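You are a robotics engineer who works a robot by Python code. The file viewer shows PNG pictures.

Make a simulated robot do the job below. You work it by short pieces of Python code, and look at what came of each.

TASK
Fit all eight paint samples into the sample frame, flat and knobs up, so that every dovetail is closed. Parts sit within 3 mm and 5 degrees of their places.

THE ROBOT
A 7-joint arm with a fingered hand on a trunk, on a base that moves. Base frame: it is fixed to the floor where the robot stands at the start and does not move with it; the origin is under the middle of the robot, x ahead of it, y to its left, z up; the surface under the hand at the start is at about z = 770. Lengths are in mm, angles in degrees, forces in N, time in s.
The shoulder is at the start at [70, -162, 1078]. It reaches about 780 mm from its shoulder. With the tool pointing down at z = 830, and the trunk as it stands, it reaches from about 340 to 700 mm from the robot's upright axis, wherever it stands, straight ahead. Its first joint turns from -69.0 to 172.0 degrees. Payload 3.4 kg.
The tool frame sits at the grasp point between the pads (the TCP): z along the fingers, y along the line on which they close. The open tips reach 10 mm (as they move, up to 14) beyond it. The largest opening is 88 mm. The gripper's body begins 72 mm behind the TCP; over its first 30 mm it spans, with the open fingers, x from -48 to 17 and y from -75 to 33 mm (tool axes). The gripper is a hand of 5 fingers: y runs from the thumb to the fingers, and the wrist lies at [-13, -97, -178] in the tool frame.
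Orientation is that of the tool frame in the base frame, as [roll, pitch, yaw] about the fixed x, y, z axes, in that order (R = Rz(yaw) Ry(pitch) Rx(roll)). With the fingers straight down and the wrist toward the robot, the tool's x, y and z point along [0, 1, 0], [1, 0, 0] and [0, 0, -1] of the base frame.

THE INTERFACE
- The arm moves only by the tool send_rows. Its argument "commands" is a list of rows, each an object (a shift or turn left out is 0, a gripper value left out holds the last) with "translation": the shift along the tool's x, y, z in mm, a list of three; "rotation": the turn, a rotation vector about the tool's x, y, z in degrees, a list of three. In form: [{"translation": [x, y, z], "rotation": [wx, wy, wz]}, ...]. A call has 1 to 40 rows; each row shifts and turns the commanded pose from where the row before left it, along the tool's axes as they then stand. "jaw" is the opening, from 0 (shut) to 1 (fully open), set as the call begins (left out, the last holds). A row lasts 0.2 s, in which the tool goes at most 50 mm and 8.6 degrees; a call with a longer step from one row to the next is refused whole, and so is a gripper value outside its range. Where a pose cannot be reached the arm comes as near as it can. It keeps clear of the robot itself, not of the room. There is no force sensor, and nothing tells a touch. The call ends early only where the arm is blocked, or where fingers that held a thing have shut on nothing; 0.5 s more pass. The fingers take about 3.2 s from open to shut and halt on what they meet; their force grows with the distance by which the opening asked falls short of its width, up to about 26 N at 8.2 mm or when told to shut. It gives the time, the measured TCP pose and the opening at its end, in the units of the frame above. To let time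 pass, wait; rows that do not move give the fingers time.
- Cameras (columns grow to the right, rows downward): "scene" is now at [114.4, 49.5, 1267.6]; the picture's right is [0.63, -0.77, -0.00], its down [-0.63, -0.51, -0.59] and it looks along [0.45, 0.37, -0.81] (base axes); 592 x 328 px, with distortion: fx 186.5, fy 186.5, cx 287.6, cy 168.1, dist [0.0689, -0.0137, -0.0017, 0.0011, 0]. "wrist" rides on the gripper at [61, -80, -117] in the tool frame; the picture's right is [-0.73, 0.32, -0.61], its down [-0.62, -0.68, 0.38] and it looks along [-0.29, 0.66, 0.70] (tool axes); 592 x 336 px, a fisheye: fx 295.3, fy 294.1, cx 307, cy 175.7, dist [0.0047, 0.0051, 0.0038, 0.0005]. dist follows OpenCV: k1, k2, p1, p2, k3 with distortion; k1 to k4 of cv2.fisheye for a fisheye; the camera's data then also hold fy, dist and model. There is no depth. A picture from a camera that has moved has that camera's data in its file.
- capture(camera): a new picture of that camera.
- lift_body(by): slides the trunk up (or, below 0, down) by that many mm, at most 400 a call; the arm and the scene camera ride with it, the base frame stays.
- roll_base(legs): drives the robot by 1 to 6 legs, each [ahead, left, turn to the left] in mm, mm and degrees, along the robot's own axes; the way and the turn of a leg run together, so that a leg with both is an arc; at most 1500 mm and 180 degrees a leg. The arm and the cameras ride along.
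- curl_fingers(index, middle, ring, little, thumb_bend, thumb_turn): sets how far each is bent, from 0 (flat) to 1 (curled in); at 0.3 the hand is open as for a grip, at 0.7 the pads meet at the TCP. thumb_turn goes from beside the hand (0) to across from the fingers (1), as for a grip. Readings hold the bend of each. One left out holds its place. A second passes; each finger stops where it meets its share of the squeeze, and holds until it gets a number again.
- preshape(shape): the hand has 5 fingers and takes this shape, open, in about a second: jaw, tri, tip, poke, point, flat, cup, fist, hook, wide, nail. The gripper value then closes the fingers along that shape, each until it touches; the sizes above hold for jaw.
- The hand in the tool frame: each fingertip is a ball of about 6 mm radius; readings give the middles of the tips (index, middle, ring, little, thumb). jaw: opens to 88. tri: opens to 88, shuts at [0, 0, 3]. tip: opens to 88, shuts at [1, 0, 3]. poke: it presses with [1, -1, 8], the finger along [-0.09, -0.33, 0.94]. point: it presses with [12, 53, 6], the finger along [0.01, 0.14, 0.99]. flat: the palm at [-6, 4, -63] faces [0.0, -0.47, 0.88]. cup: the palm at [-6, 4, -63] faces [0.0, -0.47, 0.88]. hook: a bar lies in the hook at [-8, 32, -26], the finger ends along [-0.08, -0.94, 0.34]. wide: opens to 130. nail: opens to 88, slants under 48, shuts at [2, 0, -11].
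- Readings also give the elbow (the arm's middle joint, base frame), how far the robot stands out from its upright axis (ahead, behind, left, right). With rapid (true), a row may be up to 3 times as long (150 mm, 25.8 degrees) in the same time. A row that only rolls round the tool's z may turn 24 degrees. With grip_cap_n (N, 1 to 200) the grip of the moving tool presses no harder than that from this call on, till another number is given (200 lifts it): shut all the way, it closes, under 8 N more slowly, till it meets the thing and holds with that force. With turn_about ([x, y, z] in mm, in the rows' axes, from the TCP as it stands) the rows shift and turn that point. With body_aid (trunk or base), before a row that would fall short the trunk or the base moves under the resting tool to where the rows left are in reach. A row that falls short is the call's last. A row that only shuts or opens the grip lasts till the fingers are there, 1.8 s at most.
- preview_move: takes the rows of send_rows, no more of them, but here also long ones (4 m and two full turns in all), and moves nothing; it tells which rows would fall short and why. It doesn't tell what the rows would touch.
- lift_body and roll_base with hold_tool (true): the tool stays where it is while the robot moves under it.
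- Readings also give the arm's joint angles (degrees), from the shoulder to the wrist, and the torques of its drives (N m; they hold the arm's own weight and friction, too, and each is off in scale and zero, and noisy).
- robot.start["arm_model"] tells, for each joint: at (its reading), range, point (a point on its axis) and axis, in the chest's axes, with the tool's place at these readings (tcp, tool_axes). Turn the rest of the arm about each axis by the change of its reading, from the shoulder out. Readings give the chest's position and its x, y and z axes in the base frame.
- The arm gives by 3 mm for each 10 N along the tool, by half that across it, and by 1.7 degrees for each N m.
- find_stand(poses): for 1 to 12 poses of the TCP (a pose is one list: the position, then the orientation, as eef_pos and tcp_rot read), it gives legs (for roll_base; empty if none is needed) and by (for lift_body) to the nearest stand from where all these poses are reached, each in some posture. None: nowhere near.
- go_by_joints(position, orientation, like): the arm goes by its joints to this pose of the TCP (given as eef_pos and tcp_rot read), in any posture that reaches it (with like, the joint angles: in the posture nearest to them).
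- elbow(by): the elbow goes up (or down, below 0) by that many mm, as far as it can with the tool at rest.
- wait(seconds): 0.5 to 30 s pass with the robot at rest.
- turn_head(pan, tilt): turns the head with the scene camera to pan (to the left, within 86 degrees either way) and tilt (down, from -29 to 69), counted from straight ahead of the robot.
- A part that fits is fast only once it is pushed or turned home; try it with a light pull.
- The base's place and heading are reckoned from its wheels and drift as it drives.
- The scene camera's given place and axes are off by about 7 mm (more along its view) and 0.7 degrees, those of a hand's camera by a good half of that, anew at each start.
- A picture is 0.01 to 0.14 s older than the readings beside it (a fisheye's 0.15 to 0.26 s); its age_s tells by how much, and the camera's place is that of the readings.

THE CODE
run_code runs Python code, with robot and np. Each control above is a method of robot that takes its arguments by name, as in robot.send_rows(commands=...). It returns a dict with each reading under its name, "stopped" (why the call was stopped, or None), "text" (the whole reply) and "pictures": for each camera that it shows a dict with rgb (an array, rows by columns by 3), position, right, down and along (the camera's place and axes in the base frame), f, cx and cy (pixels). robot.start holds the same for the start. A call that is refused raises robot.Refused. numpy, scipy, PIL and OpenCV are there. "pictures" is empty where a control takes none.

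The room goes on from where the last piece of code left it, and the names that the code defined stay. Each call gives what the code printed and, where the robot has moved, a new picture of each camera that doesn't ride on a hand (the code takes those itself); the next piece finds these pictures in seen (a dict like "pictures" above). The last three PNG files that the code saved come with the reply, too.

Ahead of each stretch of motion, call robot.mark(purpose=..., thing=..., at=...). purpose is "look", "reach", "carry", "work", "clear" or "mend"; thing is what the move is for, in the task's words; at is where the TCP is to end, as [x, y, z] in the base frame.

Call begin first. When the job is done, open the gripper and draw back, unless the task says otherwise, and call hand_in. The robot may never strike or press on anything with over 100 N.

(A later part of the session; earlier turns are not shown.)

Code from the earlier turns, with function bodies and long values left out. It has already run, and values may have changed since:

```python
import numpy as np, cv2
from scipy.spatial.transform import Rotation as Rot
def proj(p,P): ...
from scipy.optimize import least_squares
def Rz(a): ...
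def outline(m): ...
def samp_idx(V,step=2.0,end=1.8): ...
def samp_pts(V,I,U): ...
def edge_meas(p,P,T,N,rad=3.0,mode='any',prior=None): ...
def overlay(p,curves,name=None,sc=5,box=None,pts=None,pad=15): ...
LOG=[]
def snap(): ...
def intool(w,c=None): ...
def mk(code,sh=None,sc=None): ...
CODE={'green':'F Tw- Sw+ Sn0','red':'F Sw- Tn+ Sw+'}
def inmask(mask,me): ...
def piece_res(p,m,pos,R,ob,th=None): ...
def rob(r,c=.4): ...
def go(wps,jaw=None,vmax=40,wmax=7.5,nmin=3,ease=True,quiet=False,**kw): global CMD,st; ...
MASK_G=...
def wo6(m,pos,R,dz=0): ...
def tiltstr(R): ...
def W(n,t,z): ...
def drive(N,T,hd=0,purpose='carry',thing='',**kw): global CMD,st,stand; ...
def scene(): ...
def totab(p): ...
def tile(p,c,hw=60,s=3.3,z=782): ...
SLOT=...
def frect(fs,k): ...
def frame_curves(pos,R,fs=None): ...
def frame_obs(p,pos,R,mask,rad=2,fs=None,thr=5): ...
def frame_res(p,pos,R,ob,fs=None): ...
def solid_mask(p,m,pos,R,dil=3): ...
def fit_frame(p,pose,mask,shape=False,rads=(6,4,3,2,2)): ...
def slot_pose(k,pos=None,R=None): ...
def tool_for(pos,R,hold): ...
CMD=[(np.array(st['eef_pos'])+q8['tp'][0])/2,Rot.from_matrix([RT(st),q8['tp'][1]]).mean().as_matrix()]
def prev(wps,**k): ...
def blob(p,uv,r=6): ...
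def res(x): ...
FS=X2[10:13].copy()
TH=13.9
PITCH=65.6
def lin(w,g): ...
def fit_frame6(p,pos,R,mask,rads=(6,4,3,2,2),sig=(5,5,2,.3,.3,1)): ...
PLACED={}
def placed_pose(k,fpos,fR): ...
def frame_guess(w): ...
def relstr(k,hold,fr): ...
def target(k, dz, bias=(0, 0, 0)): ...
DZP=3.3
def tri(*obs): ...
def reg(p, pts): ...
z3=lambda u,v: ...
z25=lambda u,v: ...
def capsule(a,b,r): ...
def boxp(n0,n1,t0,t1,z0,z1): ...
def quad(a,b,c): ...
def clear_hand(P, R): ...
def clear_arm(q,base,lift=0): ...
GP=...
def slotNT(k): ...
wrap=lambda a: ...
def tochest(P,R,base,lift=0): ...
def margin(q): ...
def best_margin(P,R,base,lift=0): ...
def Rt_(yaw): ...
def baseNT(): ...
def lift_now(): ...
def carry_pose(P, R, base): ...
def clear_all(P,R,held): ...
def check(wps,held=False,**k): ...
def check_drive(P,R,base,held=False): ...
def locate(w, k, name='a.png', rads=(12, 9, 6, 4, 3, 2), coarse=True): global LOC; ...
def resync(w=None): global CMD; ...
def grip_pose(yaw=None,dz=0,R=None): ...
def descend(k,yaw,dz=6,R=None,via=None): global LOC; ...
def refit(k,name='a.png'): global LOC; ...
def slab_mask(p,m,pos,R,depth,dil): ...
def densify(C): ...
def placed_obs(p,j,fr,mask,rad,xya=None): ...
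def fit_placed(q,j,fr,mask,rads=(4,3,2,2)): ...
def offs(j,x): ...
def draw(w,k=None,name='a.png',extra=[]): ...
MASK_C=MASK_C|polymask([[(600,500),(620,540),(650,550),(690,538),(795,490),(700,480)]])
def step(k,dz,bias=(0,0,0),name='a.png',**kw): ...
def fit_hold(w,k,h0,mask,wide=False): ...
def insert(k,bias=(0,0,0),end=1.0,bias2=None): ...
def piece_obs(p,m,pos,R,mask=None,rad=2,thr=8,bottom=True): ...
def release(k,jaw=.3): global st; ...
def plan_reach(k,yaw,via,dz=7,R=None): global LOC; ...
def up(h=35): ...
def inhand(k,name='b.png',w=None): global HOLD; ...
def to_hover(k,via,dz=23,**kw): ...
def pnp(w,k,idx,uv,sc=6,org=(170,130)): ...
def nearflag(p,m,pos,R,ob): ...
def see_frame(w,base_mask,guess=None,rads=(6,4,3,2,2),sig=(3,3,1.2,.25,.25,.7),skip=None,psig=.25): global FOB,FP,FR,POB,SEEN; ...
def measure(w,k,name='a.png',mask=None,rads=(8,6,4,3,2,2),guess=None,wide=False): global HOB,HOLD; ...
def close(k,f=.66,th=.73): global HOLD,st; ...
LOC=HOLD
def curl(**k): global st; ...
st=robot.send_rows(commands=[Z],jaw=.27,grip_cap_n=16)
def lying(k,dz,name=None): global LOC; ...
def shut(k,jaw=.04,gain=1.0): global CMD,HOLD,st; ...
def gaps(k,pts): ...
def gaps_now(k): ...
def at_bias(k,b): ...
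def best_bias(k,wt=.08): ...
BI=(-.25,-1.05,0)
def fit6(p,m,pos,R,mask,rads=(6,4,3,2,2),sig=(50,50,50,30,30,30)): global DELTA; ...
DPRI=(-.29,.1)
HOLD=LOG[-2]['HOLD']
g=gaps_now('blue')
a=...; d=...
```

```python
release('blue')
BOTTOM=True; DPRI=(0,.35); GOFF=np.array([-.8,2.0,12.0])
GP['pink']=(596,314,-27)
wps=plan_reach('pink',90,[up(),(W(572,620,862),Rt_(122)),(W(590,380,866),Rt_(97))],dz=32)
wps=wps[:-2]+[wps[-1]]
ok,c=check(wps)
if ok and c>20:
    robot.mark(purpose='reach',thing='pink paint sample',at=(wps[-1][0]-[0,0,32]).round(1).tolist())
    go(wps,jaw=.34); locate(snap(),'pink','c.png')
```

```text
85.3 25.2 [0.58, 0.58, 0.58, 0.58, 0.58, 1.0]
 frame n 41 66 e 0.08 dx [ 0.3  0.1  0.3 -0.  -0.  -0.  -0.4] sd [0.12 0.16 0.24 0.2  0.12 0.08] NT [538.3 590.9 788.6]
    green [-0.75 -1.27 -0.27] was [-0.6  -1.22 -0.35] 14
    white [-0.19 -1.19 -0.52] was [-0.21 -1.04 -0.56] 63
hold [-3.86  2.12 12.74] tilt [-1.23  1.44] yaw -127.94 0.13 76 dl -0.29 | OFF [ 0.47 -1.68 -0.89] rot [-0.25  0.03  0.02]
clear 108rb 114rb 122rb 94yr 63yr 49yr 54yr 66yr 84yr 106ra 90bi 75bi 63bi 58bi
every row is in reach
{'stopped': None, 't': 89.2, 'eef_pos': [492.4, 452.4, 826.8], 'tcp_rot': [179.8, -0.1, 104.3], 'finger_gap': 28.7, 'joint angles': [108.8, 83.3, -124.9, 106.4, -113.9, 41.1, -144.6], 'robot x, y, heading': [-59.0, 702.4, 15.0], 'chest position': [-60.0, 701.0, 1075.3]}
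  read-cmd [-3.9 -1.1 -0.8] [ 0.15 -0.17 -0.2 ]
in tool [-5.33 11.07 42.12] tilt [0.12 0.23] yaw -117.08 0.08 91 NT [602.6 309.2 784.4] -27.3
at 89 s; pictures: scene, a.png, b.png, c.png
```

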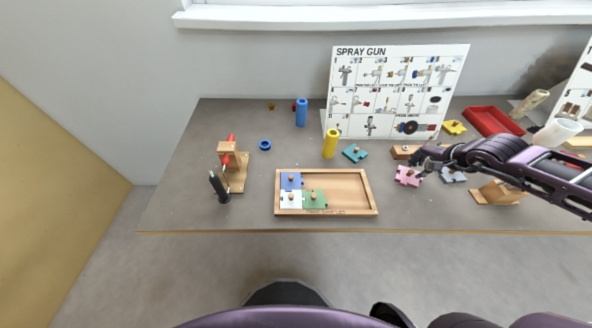

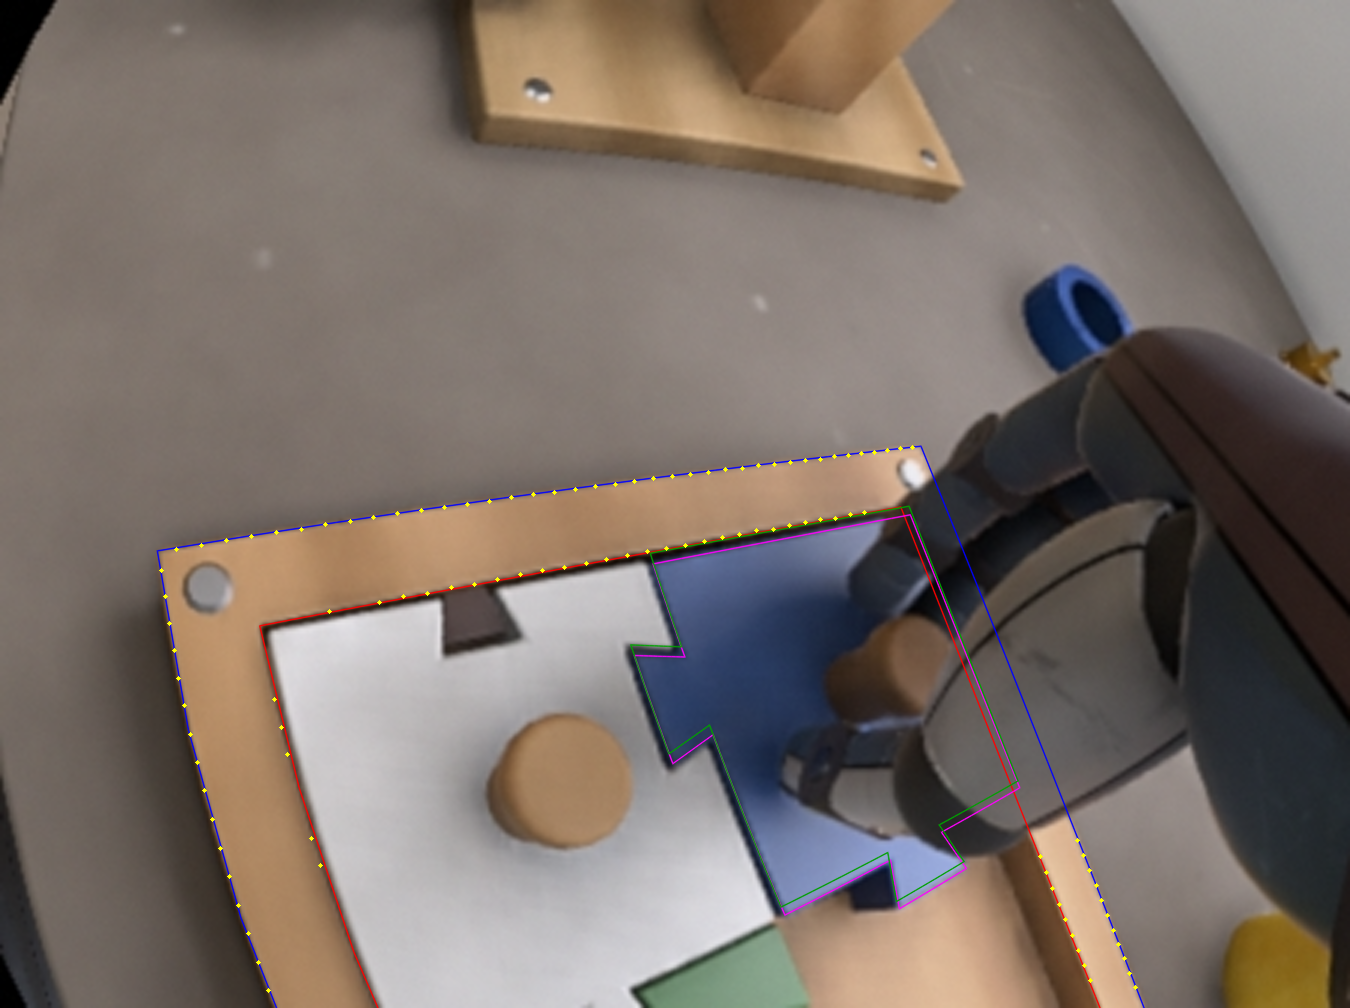

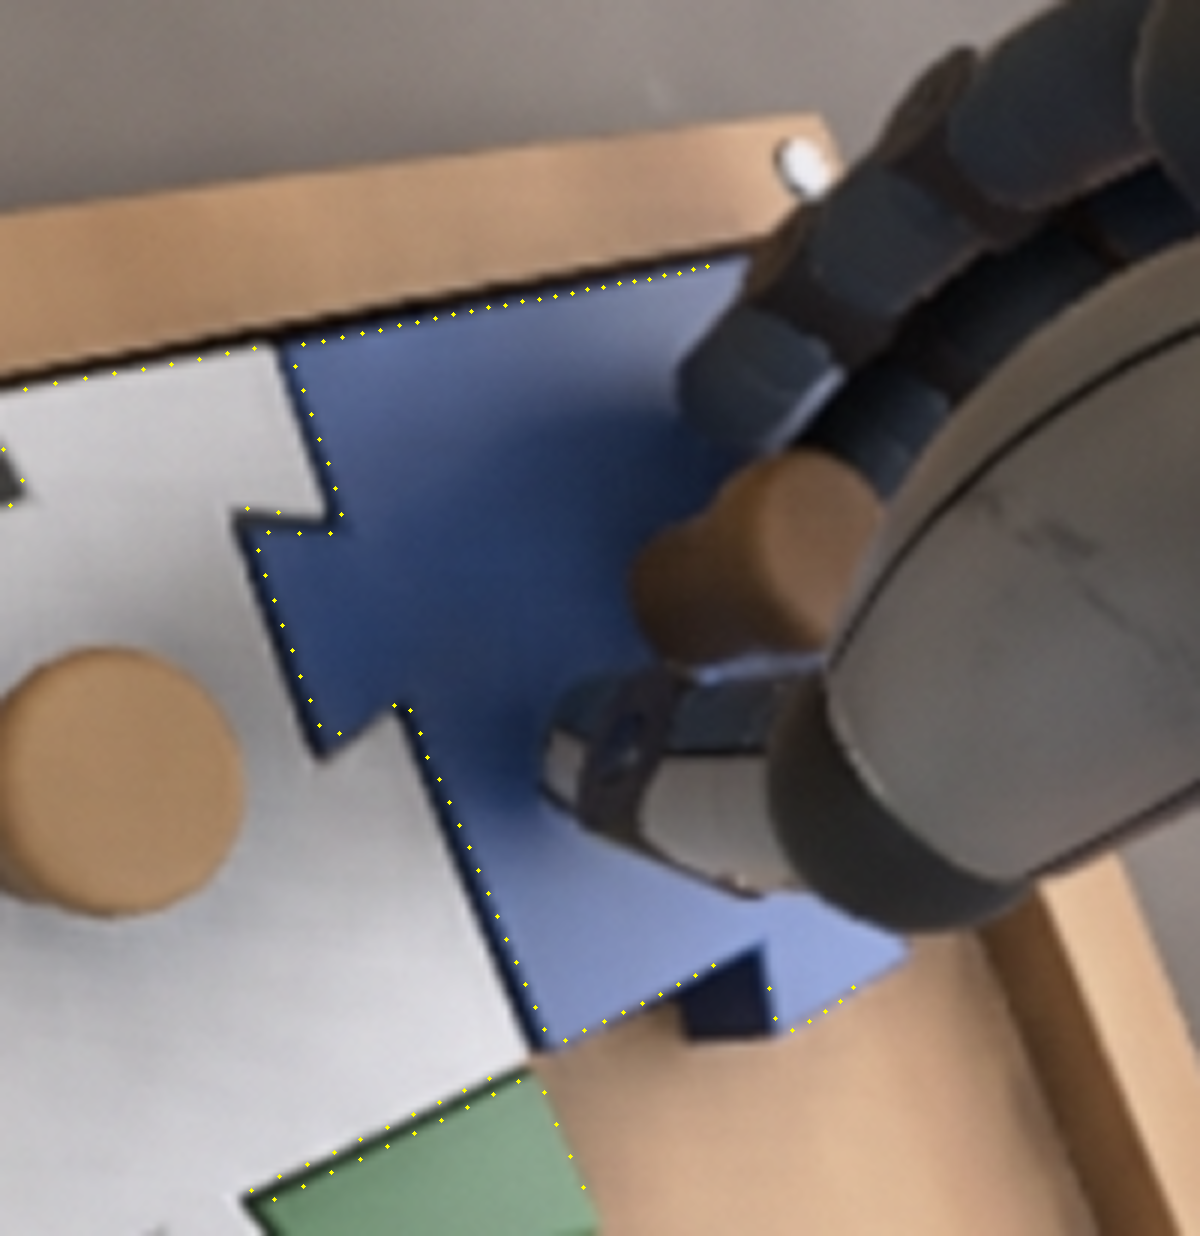

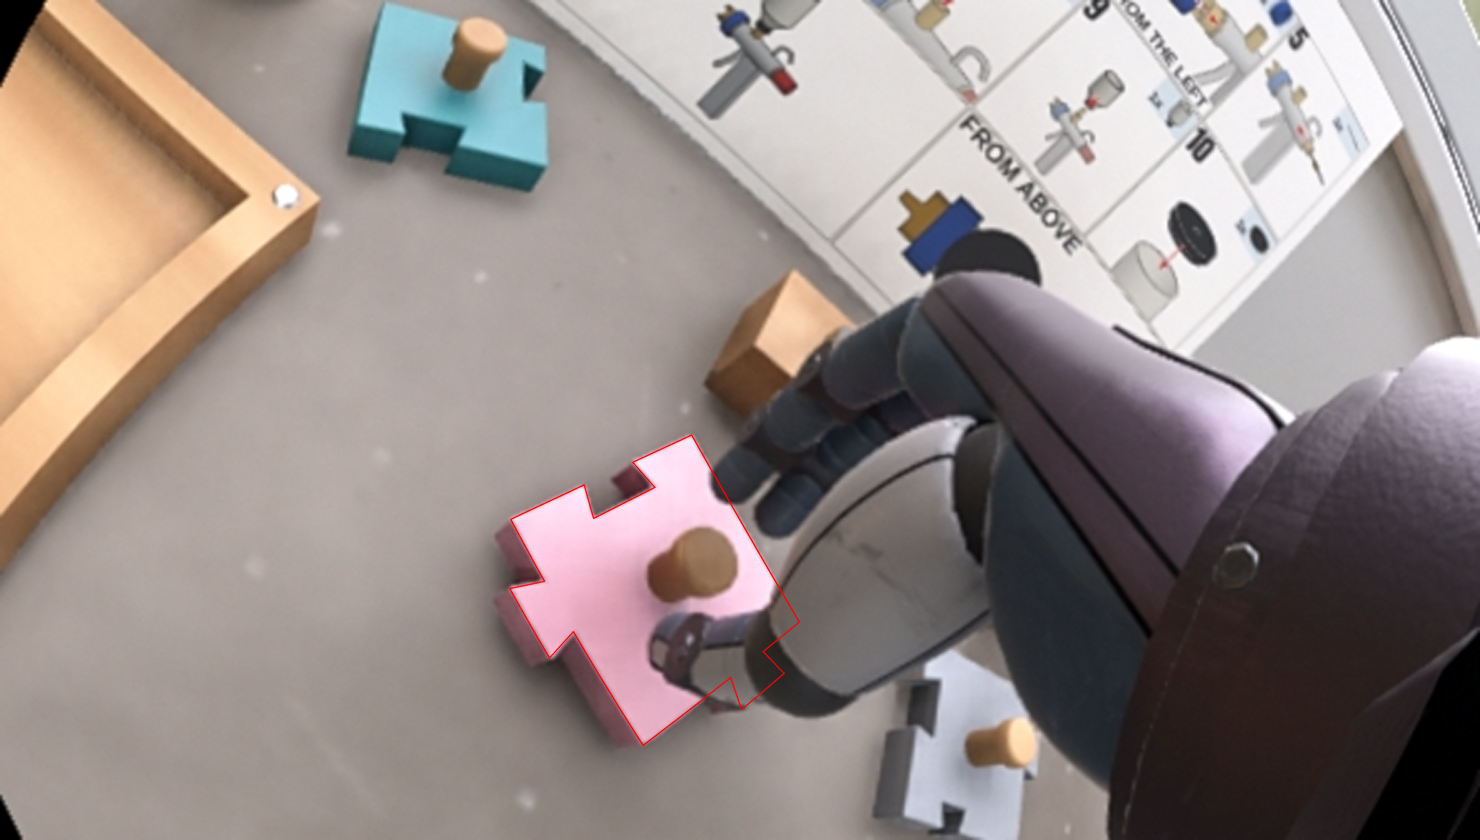

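```python
L_=LOC; wP=LOG[-1]; GP['teal']=(700,457,39); locate(wP,'teal',None); GP['grey']=(618,176,9); locate(wP,'grey',None); LOC=L_
def descend(k,R=None,dz=1.5,h=18):
    global LOC
    X=CMD[0]+CMD[1]@LOC[0]; RX=CMD[1]@LOC[1]; P,R=grip_pose(None,dz,R)
    robot.mark(purpose='reach',thing=k+' paint sample',at=(P-[0,0,dz]).round(1).tolist())
    go([(P+[0,0,h],R,1.3),(P,R,1.3)],vmax=35)
    LOC=(R.T@(X-P),R.T@RX); return refit(k)
def refit(k,name='a.png'):
    global LOC
    w=snap(); m=mk(CODE[k]); pos,Rp,e,ob=fit_hold(w,k,LOC,MASK_G|MASK_C,True)
    pos,Rp,e,ob=fit6(intool(lin(w,1.8)),m,pos,LOC[1]@Rz(Rot.from_matrix(LOC[1].T@Rp).as_rotvec(degrees=True)[2]),MASK_G|MASK_C,(3,2,2),sig=(5,5,3,.3,.3,3)); LOC=(pos,Rp)
    print('in tool',pos.round(2),tiltstr(Rp),round(e,2),len(ob[0]),round(DELTA,2))
    overlay(intool(w),[wo6(m,pos,Rp)],name,4,(170,130,400,336)); return pos
GOFF=np.array([-.5,1.8,11.8])
pos=descend('pink')
if np.abs(pos-GOFF).max()<3.5: shut('pink')
```

```text
in tool [143.14 109.06  45.52] tilt [-0.02 -0.02] yaw -51.56 0.19 134 NT [701.3 457.2 781.7] 38.2
in tool [-138.12   24.96   42.14] tilt [0.15 0.21] yaw -81.67 0.12 92 NT [616.  176.3 784. ] 8.1
{'stopped': None, 't': 90.7, 'eef_pos': [503.5, 450.7, 798.7], 'tcp_rot': [179.9, -0.1, 104.3], 'finger_gap': 28.7, 'joint angles': [104.0, 80.0, -126.1, 101.7, -115.4, 35.0, -142.8], 'robot x, y, heading': [-59.0, 702.4, 15.0], 'chest position': [-59.9, 701.1, 1075.3]}
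  read-cmd [-2.9 -0.4 -0.1] [ 0.12 -0.07 -0.2 ]
in tool [ 0.01  1.45 15.73] tilt [-0.03  0.3 ] yaw -117.23 0.16 86 -0.28
at 91 s; pictures: scene, a.png
```

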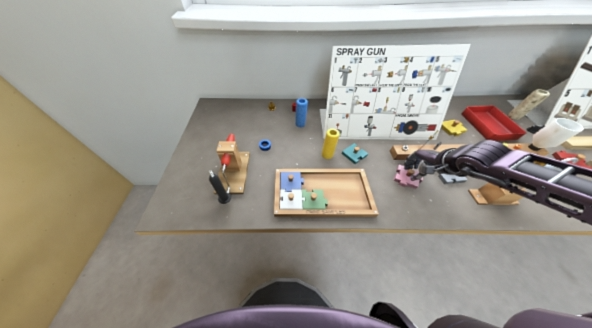

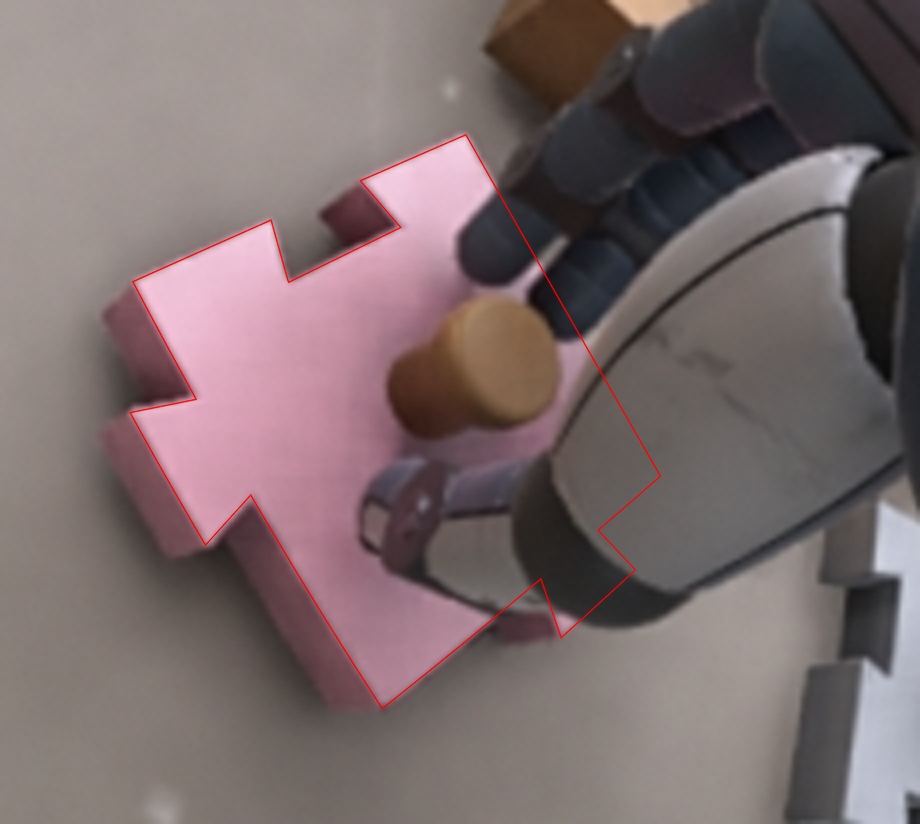

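```python
pos=shut('pink')
if np.abs(pos-GOFF).max()<3:
    wps,ok,c,Pt=to_hover('pink',[up(40),(W(585,400,868),Rt_(98))],dz=22)
    if ok and c>15:
        robot.mark(purpose='carry',thing='pink paint sample',at=Pt.round(1).tolist())
        go(wps); measure(snap(),'pink',wide=True); print(st['bend'])
```

```text
92.4 None 6.0 [0.67, 0.69, 0.71, 0.71, 0.65, 1.0] [[6.4, 7.9, 3.8], [-8.7, 8.3, 3.1], [-1.0, -11.0, 2.1]]
hold [-0.76  0.67 11.29] tilt [-1.31  1.54] yaw -115.77 0.14 100
clear 37ra 37ra 41ra 54ra 72ra 95ra 80yr 65yr 57yr 62yr 72yr 73yr 72yr 72yr
every row is in reach
end yaw [178.5   1.3 117.4]
{'stopped': None, 't': 95.8, 'eef_pos': [393.4, 747.5, 825.1], 'tcp_rot': [178.3, 1.5, 131.6], 'finger_gap': 6.4, 'joint angles': [95.3, 46.5, -114.4, 128.3, -139.9, 56.0, -106.2], 'robot x, y, heading': [-59.0, 702.4, 15.0], 'chest position': [-59.0, 702.8, 1078.5]}
  read-cmd [-0.7 -0.1 -0. ] [-0.04 -0.24 -0.33]
 frame n 16 102 e 0.13 dx [ 0.6  0.4 -0.5 -0.1 -0.1 -0.1 -0.2] sd [0.12 0.11 0.15 0.09 0.08 0.06] NT [538.3 591.6 789.1]
    green [-0.49 -1.32 -0.23] was [-0.6  -1.22 -0.35] 63
    white [-0.26 -1.26 -0.5 ] was [-0.21 -1.04 -0.56] 118
    blue [ 0.68 -2.07  0.01] was [ 0.47 -1.68  0.02] 83
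hold [-2.07  0.29 12.49] tilt [-1.29  3.03] yaw -120.35 0.2 100 dl -0.29 | OFF [-1.42 -2.   20.69] rot [-0.79  1.18 -5.05]
[0.69, 0.68, 0.72, 0.71, 0.64, 1.0]
at 96 s; pictures: scene, c.png, a.png, b.png
```

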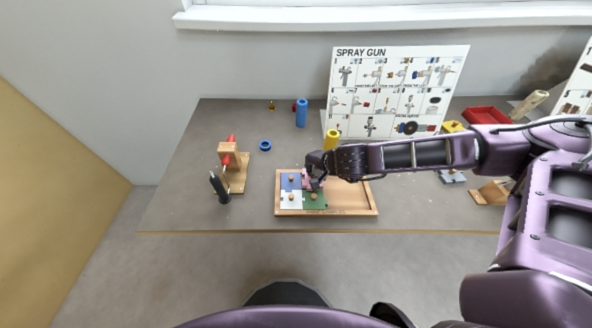

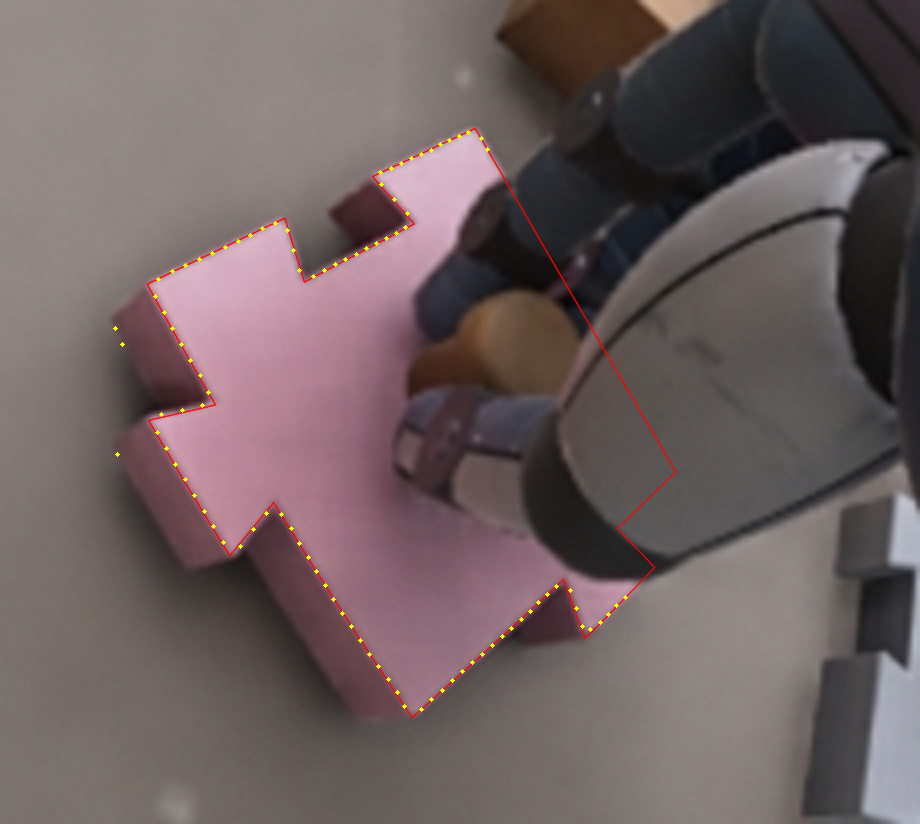

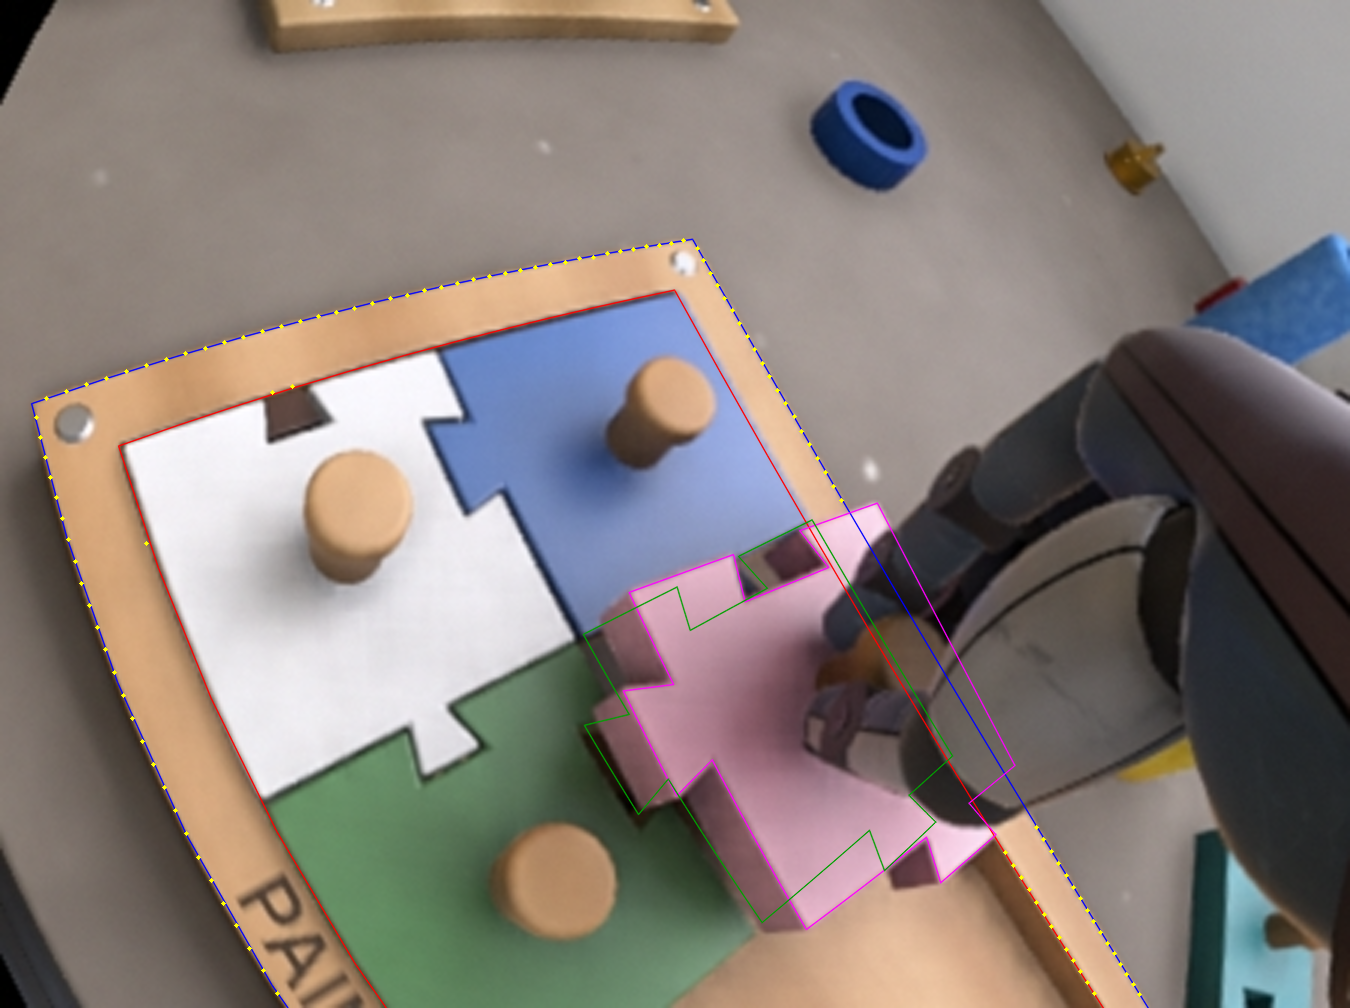

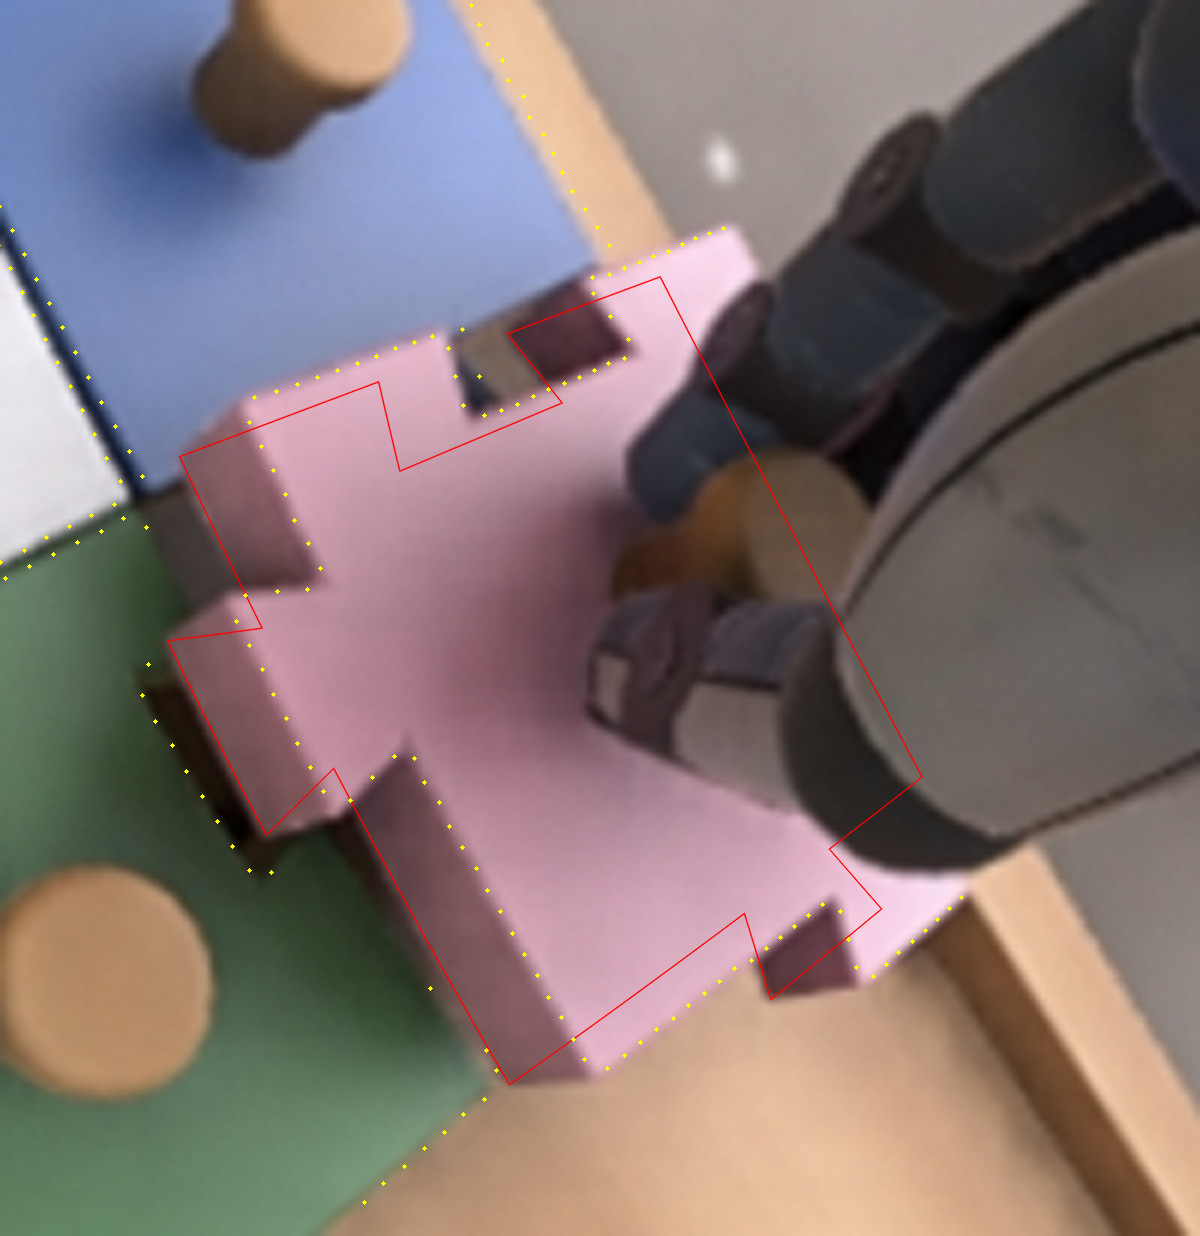

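```python
def placed_obs(p,j,fr,mask,rad,xya=None):
    m=mk(CODE[j]); x,y,a=PLACED[j] if xya is None else xya; pos=fr[0]+fr[1]@np.array([x,y,DZP]); R=fr[1]@Rz(a)
    V=outline(m); I,U=samp_idx(V,2.5); P,T,N=samp_pts(V,I,U); Pw=P@R.T+pos
    O=(P+3*N)@Rz(a).T+[x,y,0]; wall=(np.abs(O[:,0])>FS[0]-1)|(np.abs(O[:,1])>FS[1]-1); nb=np.zeros(len(O),bool)
    for i,(xi,yi,ai) in PLACED.items():
        if i!=j:
            C=(outline(mk(CODE[i]))@Rz(ai)[:2,:2].T+[xi,yi]).astype(np.float32); nb|=np.array([cv2.pointPolygonTest(C,(float(o[0]),float(o[1])),False)>0 for o in O])
    m1,n,g1=edge_meas(p,Pw,T@R.T,N@R.T,rad,'dark'); m2,n,g2=edge_meas(p,Pw,T@R.T,N@R.T,rad)
    wid=((proj(p,Pw-TH*R[:,2])-proj(p,Pw))*n).sum(1); nb|=wall&(wid>-5)
    me=np.where(nb[:,None],m1,m2); g=np.where(nb,g1,g2)
    ok=(g>5)&~inmask(mask,me)&(nb|(wid<.6)|(wid>2))&(np.hypot(me[:,0]-307,me[:,1]-176)<322)&~(wall&(wid<=-5)&(wid>-12))
    return I[ok],U[ok],np.zeros(ok.sum()),me[ok],n[ok]
def upd(n=40):
    for j in SEEN:
        if SEEN[j][1]>n: PLACED[j]=tuple(SEEN[j][0])
measure(LOG[-1],'pink',None,guess=FR,rads=(4,3,2)); upd()
BI=best_bias('pink',.03)
step('pink',16.2,BI,wmax=3); gaps_now('pink');
```

```text
frame n 17 102 e 0.12 dx [-0.   0.2  0.1  0.2  0.1 -0.1 -0.1] sd [0.12 0.11 0.15 0.09 0.08 0.06] NT [538.5 591.7 789. ]
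    green [-0.63 -1.32 -0.26] was [-0.6  -1.22 -0.35] 63
    white [-0.32 -1.21 -0.55] was [-0.21 -1.04 -0.56] 98
    blue [-0.07 -1.83  0.08] was [ 0.47 -1.68  0.02] 59
hold [-2.08  0.29 12.48] tilt [-1.29  3.03] yaw -120.35 0.2 100 dl -0.29 | OFF [-1.68 -2.11 20.92] rot [-0.74  0.95 -5.13]
  bias [-0.29 -1.62 -0.18] {'wall': 1.09, 'green': 1.06, 'blue': 1.06}
{'stopped': None, 't': 96.7, 'eef_pos': [392.8, 748.0, 819.9], 'tcp_rot': [177.2, 1.0, 136.7], 'finger_gap': 6.0, 'joint angles': [94.9, 48.0, -115.4, 127.4, -140.8, 50.4, -111.1], 'robot x, y, heading': [-58.9, 702.4, 15.0], 'chest position': [-59.0, 702.8, 1078.5]}
  read-cmd [-2.2 -0.  -0.5] [ 0.09  0.02 -0.16]
 frame n 18 100 e 0.12 dx [-0.8 -0.8  0.3  0.1 -0.1 -0.1 -0.1] sd [0.12 0.11 0.15 0.09 0.08 0.06] NT [537.5 590.3 787.1]
    green [-0.65 -1.42 -0.3 ] was [-0.63 -1.32 -0.26] 67
    white [-0.33 -1.36 -0.54] was [-0.32 -1.21 -0.55] 111
    blue [-0.18 -1.96  0.14] was [-0.07 -1.83  0.08] 56
hold [-1.84  0.04 12.47] tilt [-1.13  2.69] yaw -122.71 0.2 98 dl -0.24 | OFF [-0.68 -0.7  16.  ] rot [ 0.2  -0.31 -2.59]
  gaps {'wall': 0.09, 'green': -1.53, 'blue': -0.91} bottom z over neighbours 1.8..2.4
at 97 s; pictures: scene, a.png, b.png
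```

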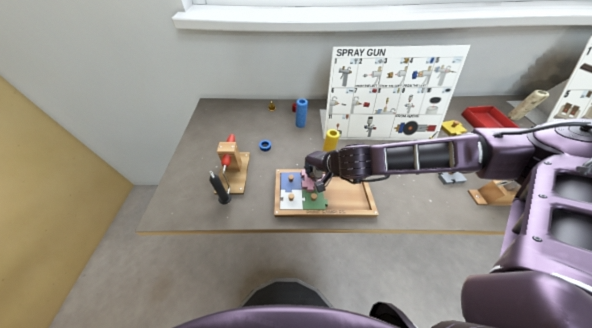

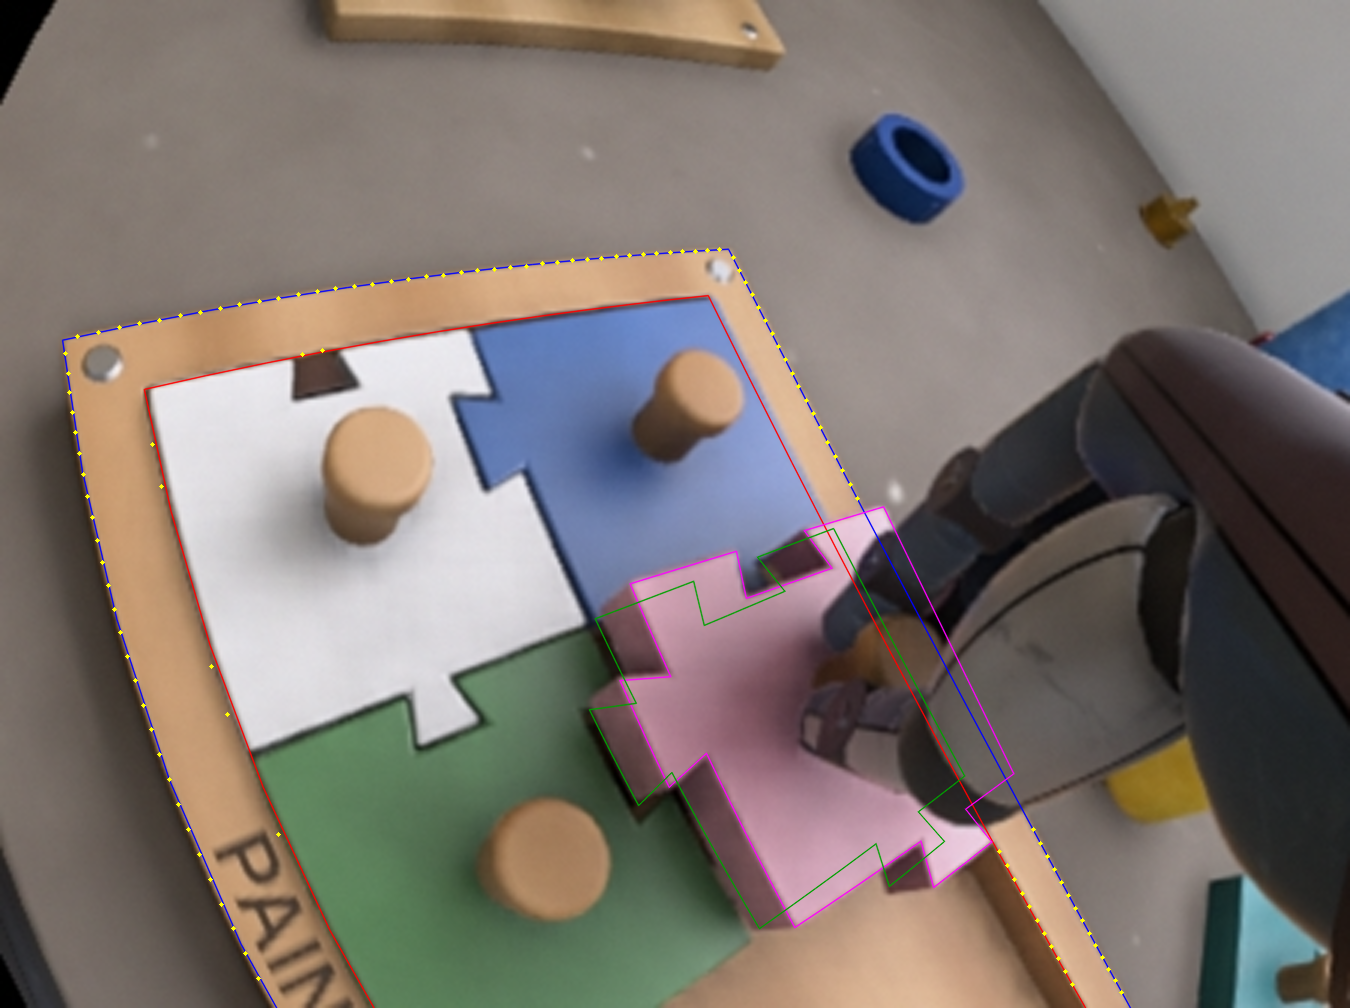

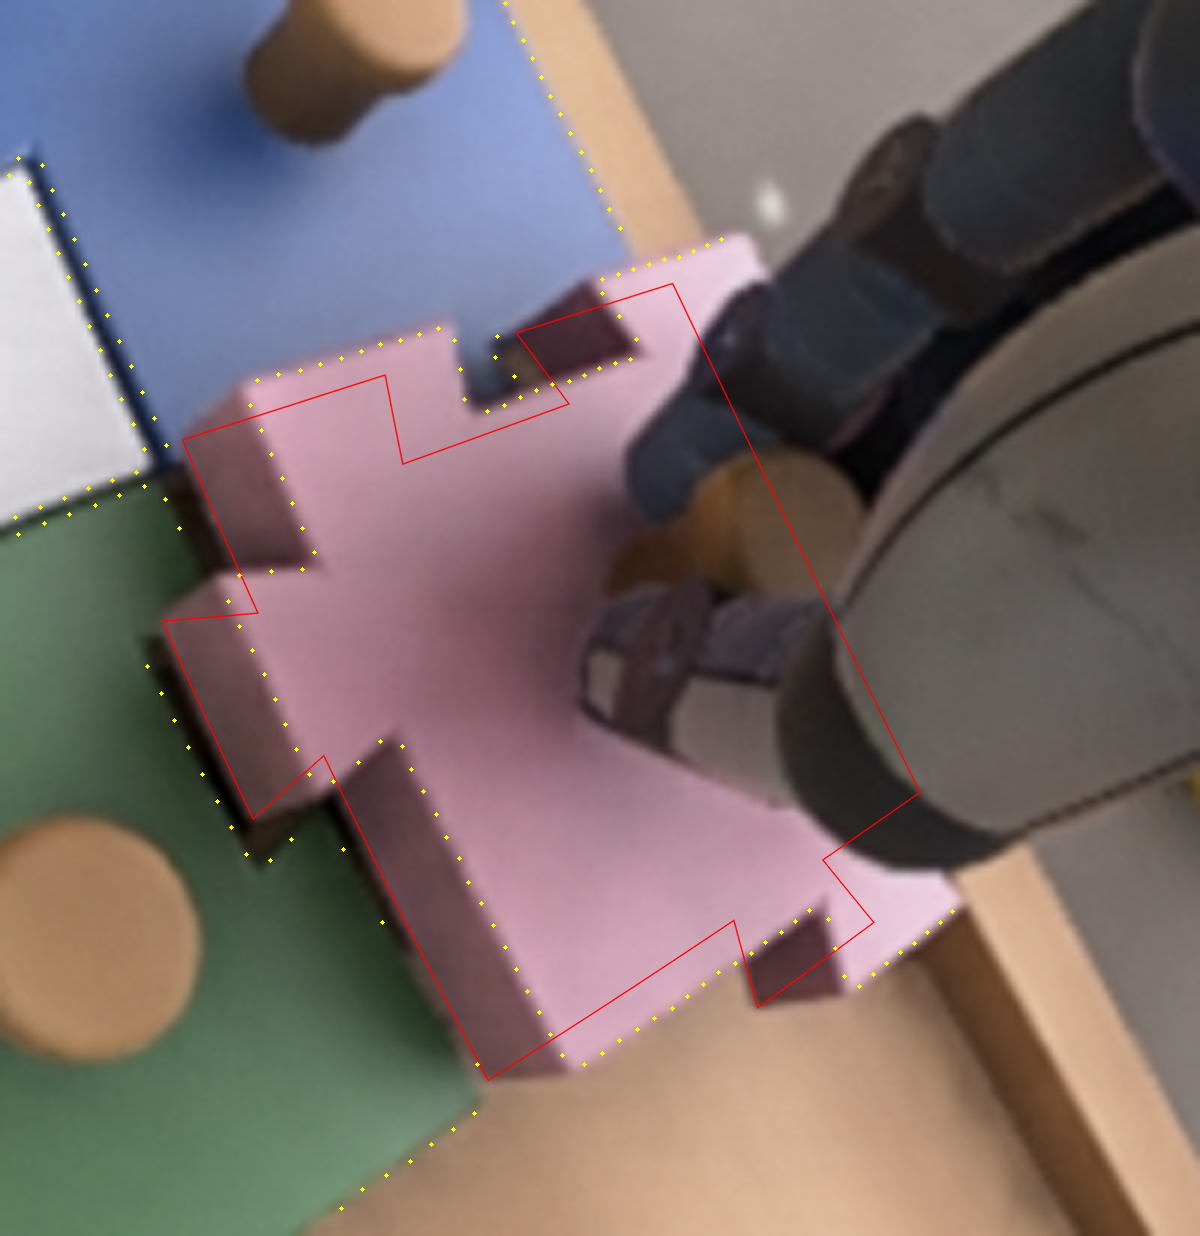

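```python
upd(); BI=best_bias('pink',.03)
step('pink',15.3,BI,wmax=1); gaps_now('pink'); print(st['bend'],st['fingertips'])
```

```text
bias [-0.36 -1.75 -0.14] {'wall': 1.19, 'green': 1.04, 'blue': 1.04}
{'stopped': None, 't': 97.7, 'eef_pos': [395.2, 745.0, 821.1], 'tcp_rot': [177.5, 1.4, 139.1], 'finger_gap': 5.2, 'joint angles': [95.7, 48.4, -116.3, 126.5, -139.1, 47.7, -114.7], 'robot x, y, heading': [-59.0, 702.4, 15.0], 'chest position': [-59.0, 702.7, 1078.5]}
  read-cmd [-0.5 -2.1  1.4] [-0.13 -0.33 -0.21]
 frame n 18 101 e 0.12 dx [ 0.2  0.8  0.4  0.3 -0.2 -0.2 -0.1] sd [0.12 0.11 0.15 0.08 0.08 0.06] NT [539.5 590.2 788.6]
    green [-0.62 -1.48 -0.25] was [-0.65 -1.42 -0.3 ] 76
    white [-0.34 -1.45 -0.57] was [-0.33 -1.36 -0.54] 115
    blue [-0.23 -2.06  0.14] was [-0.18 -1.96  0.14] 56
hold [-2.09 -0.41 12.64] tilt [-1.91  2.48] yaw -121.81 0.17 101 dl -0.32 | OFF [-0.46 -3.34 15.82] rot [0.93 0.1  0.65]
  gaps {'wall': 1.02, 'green': -0.81, 'blue': 0.19} bottom z over neighbours 1.2..2.5
[0.69, 0.68, 0.72, 0.71, 0.65, 1.0] [[5.5, 6.9, 4.6], [-9.7, 8.4, 3.8], [-24.3, 0.9, -0.1], [-35.8, 3.4, -11.1], [-0.6, -12.1, 2.4]]
at 98 s; pictures: scene, a.png, b.png
```

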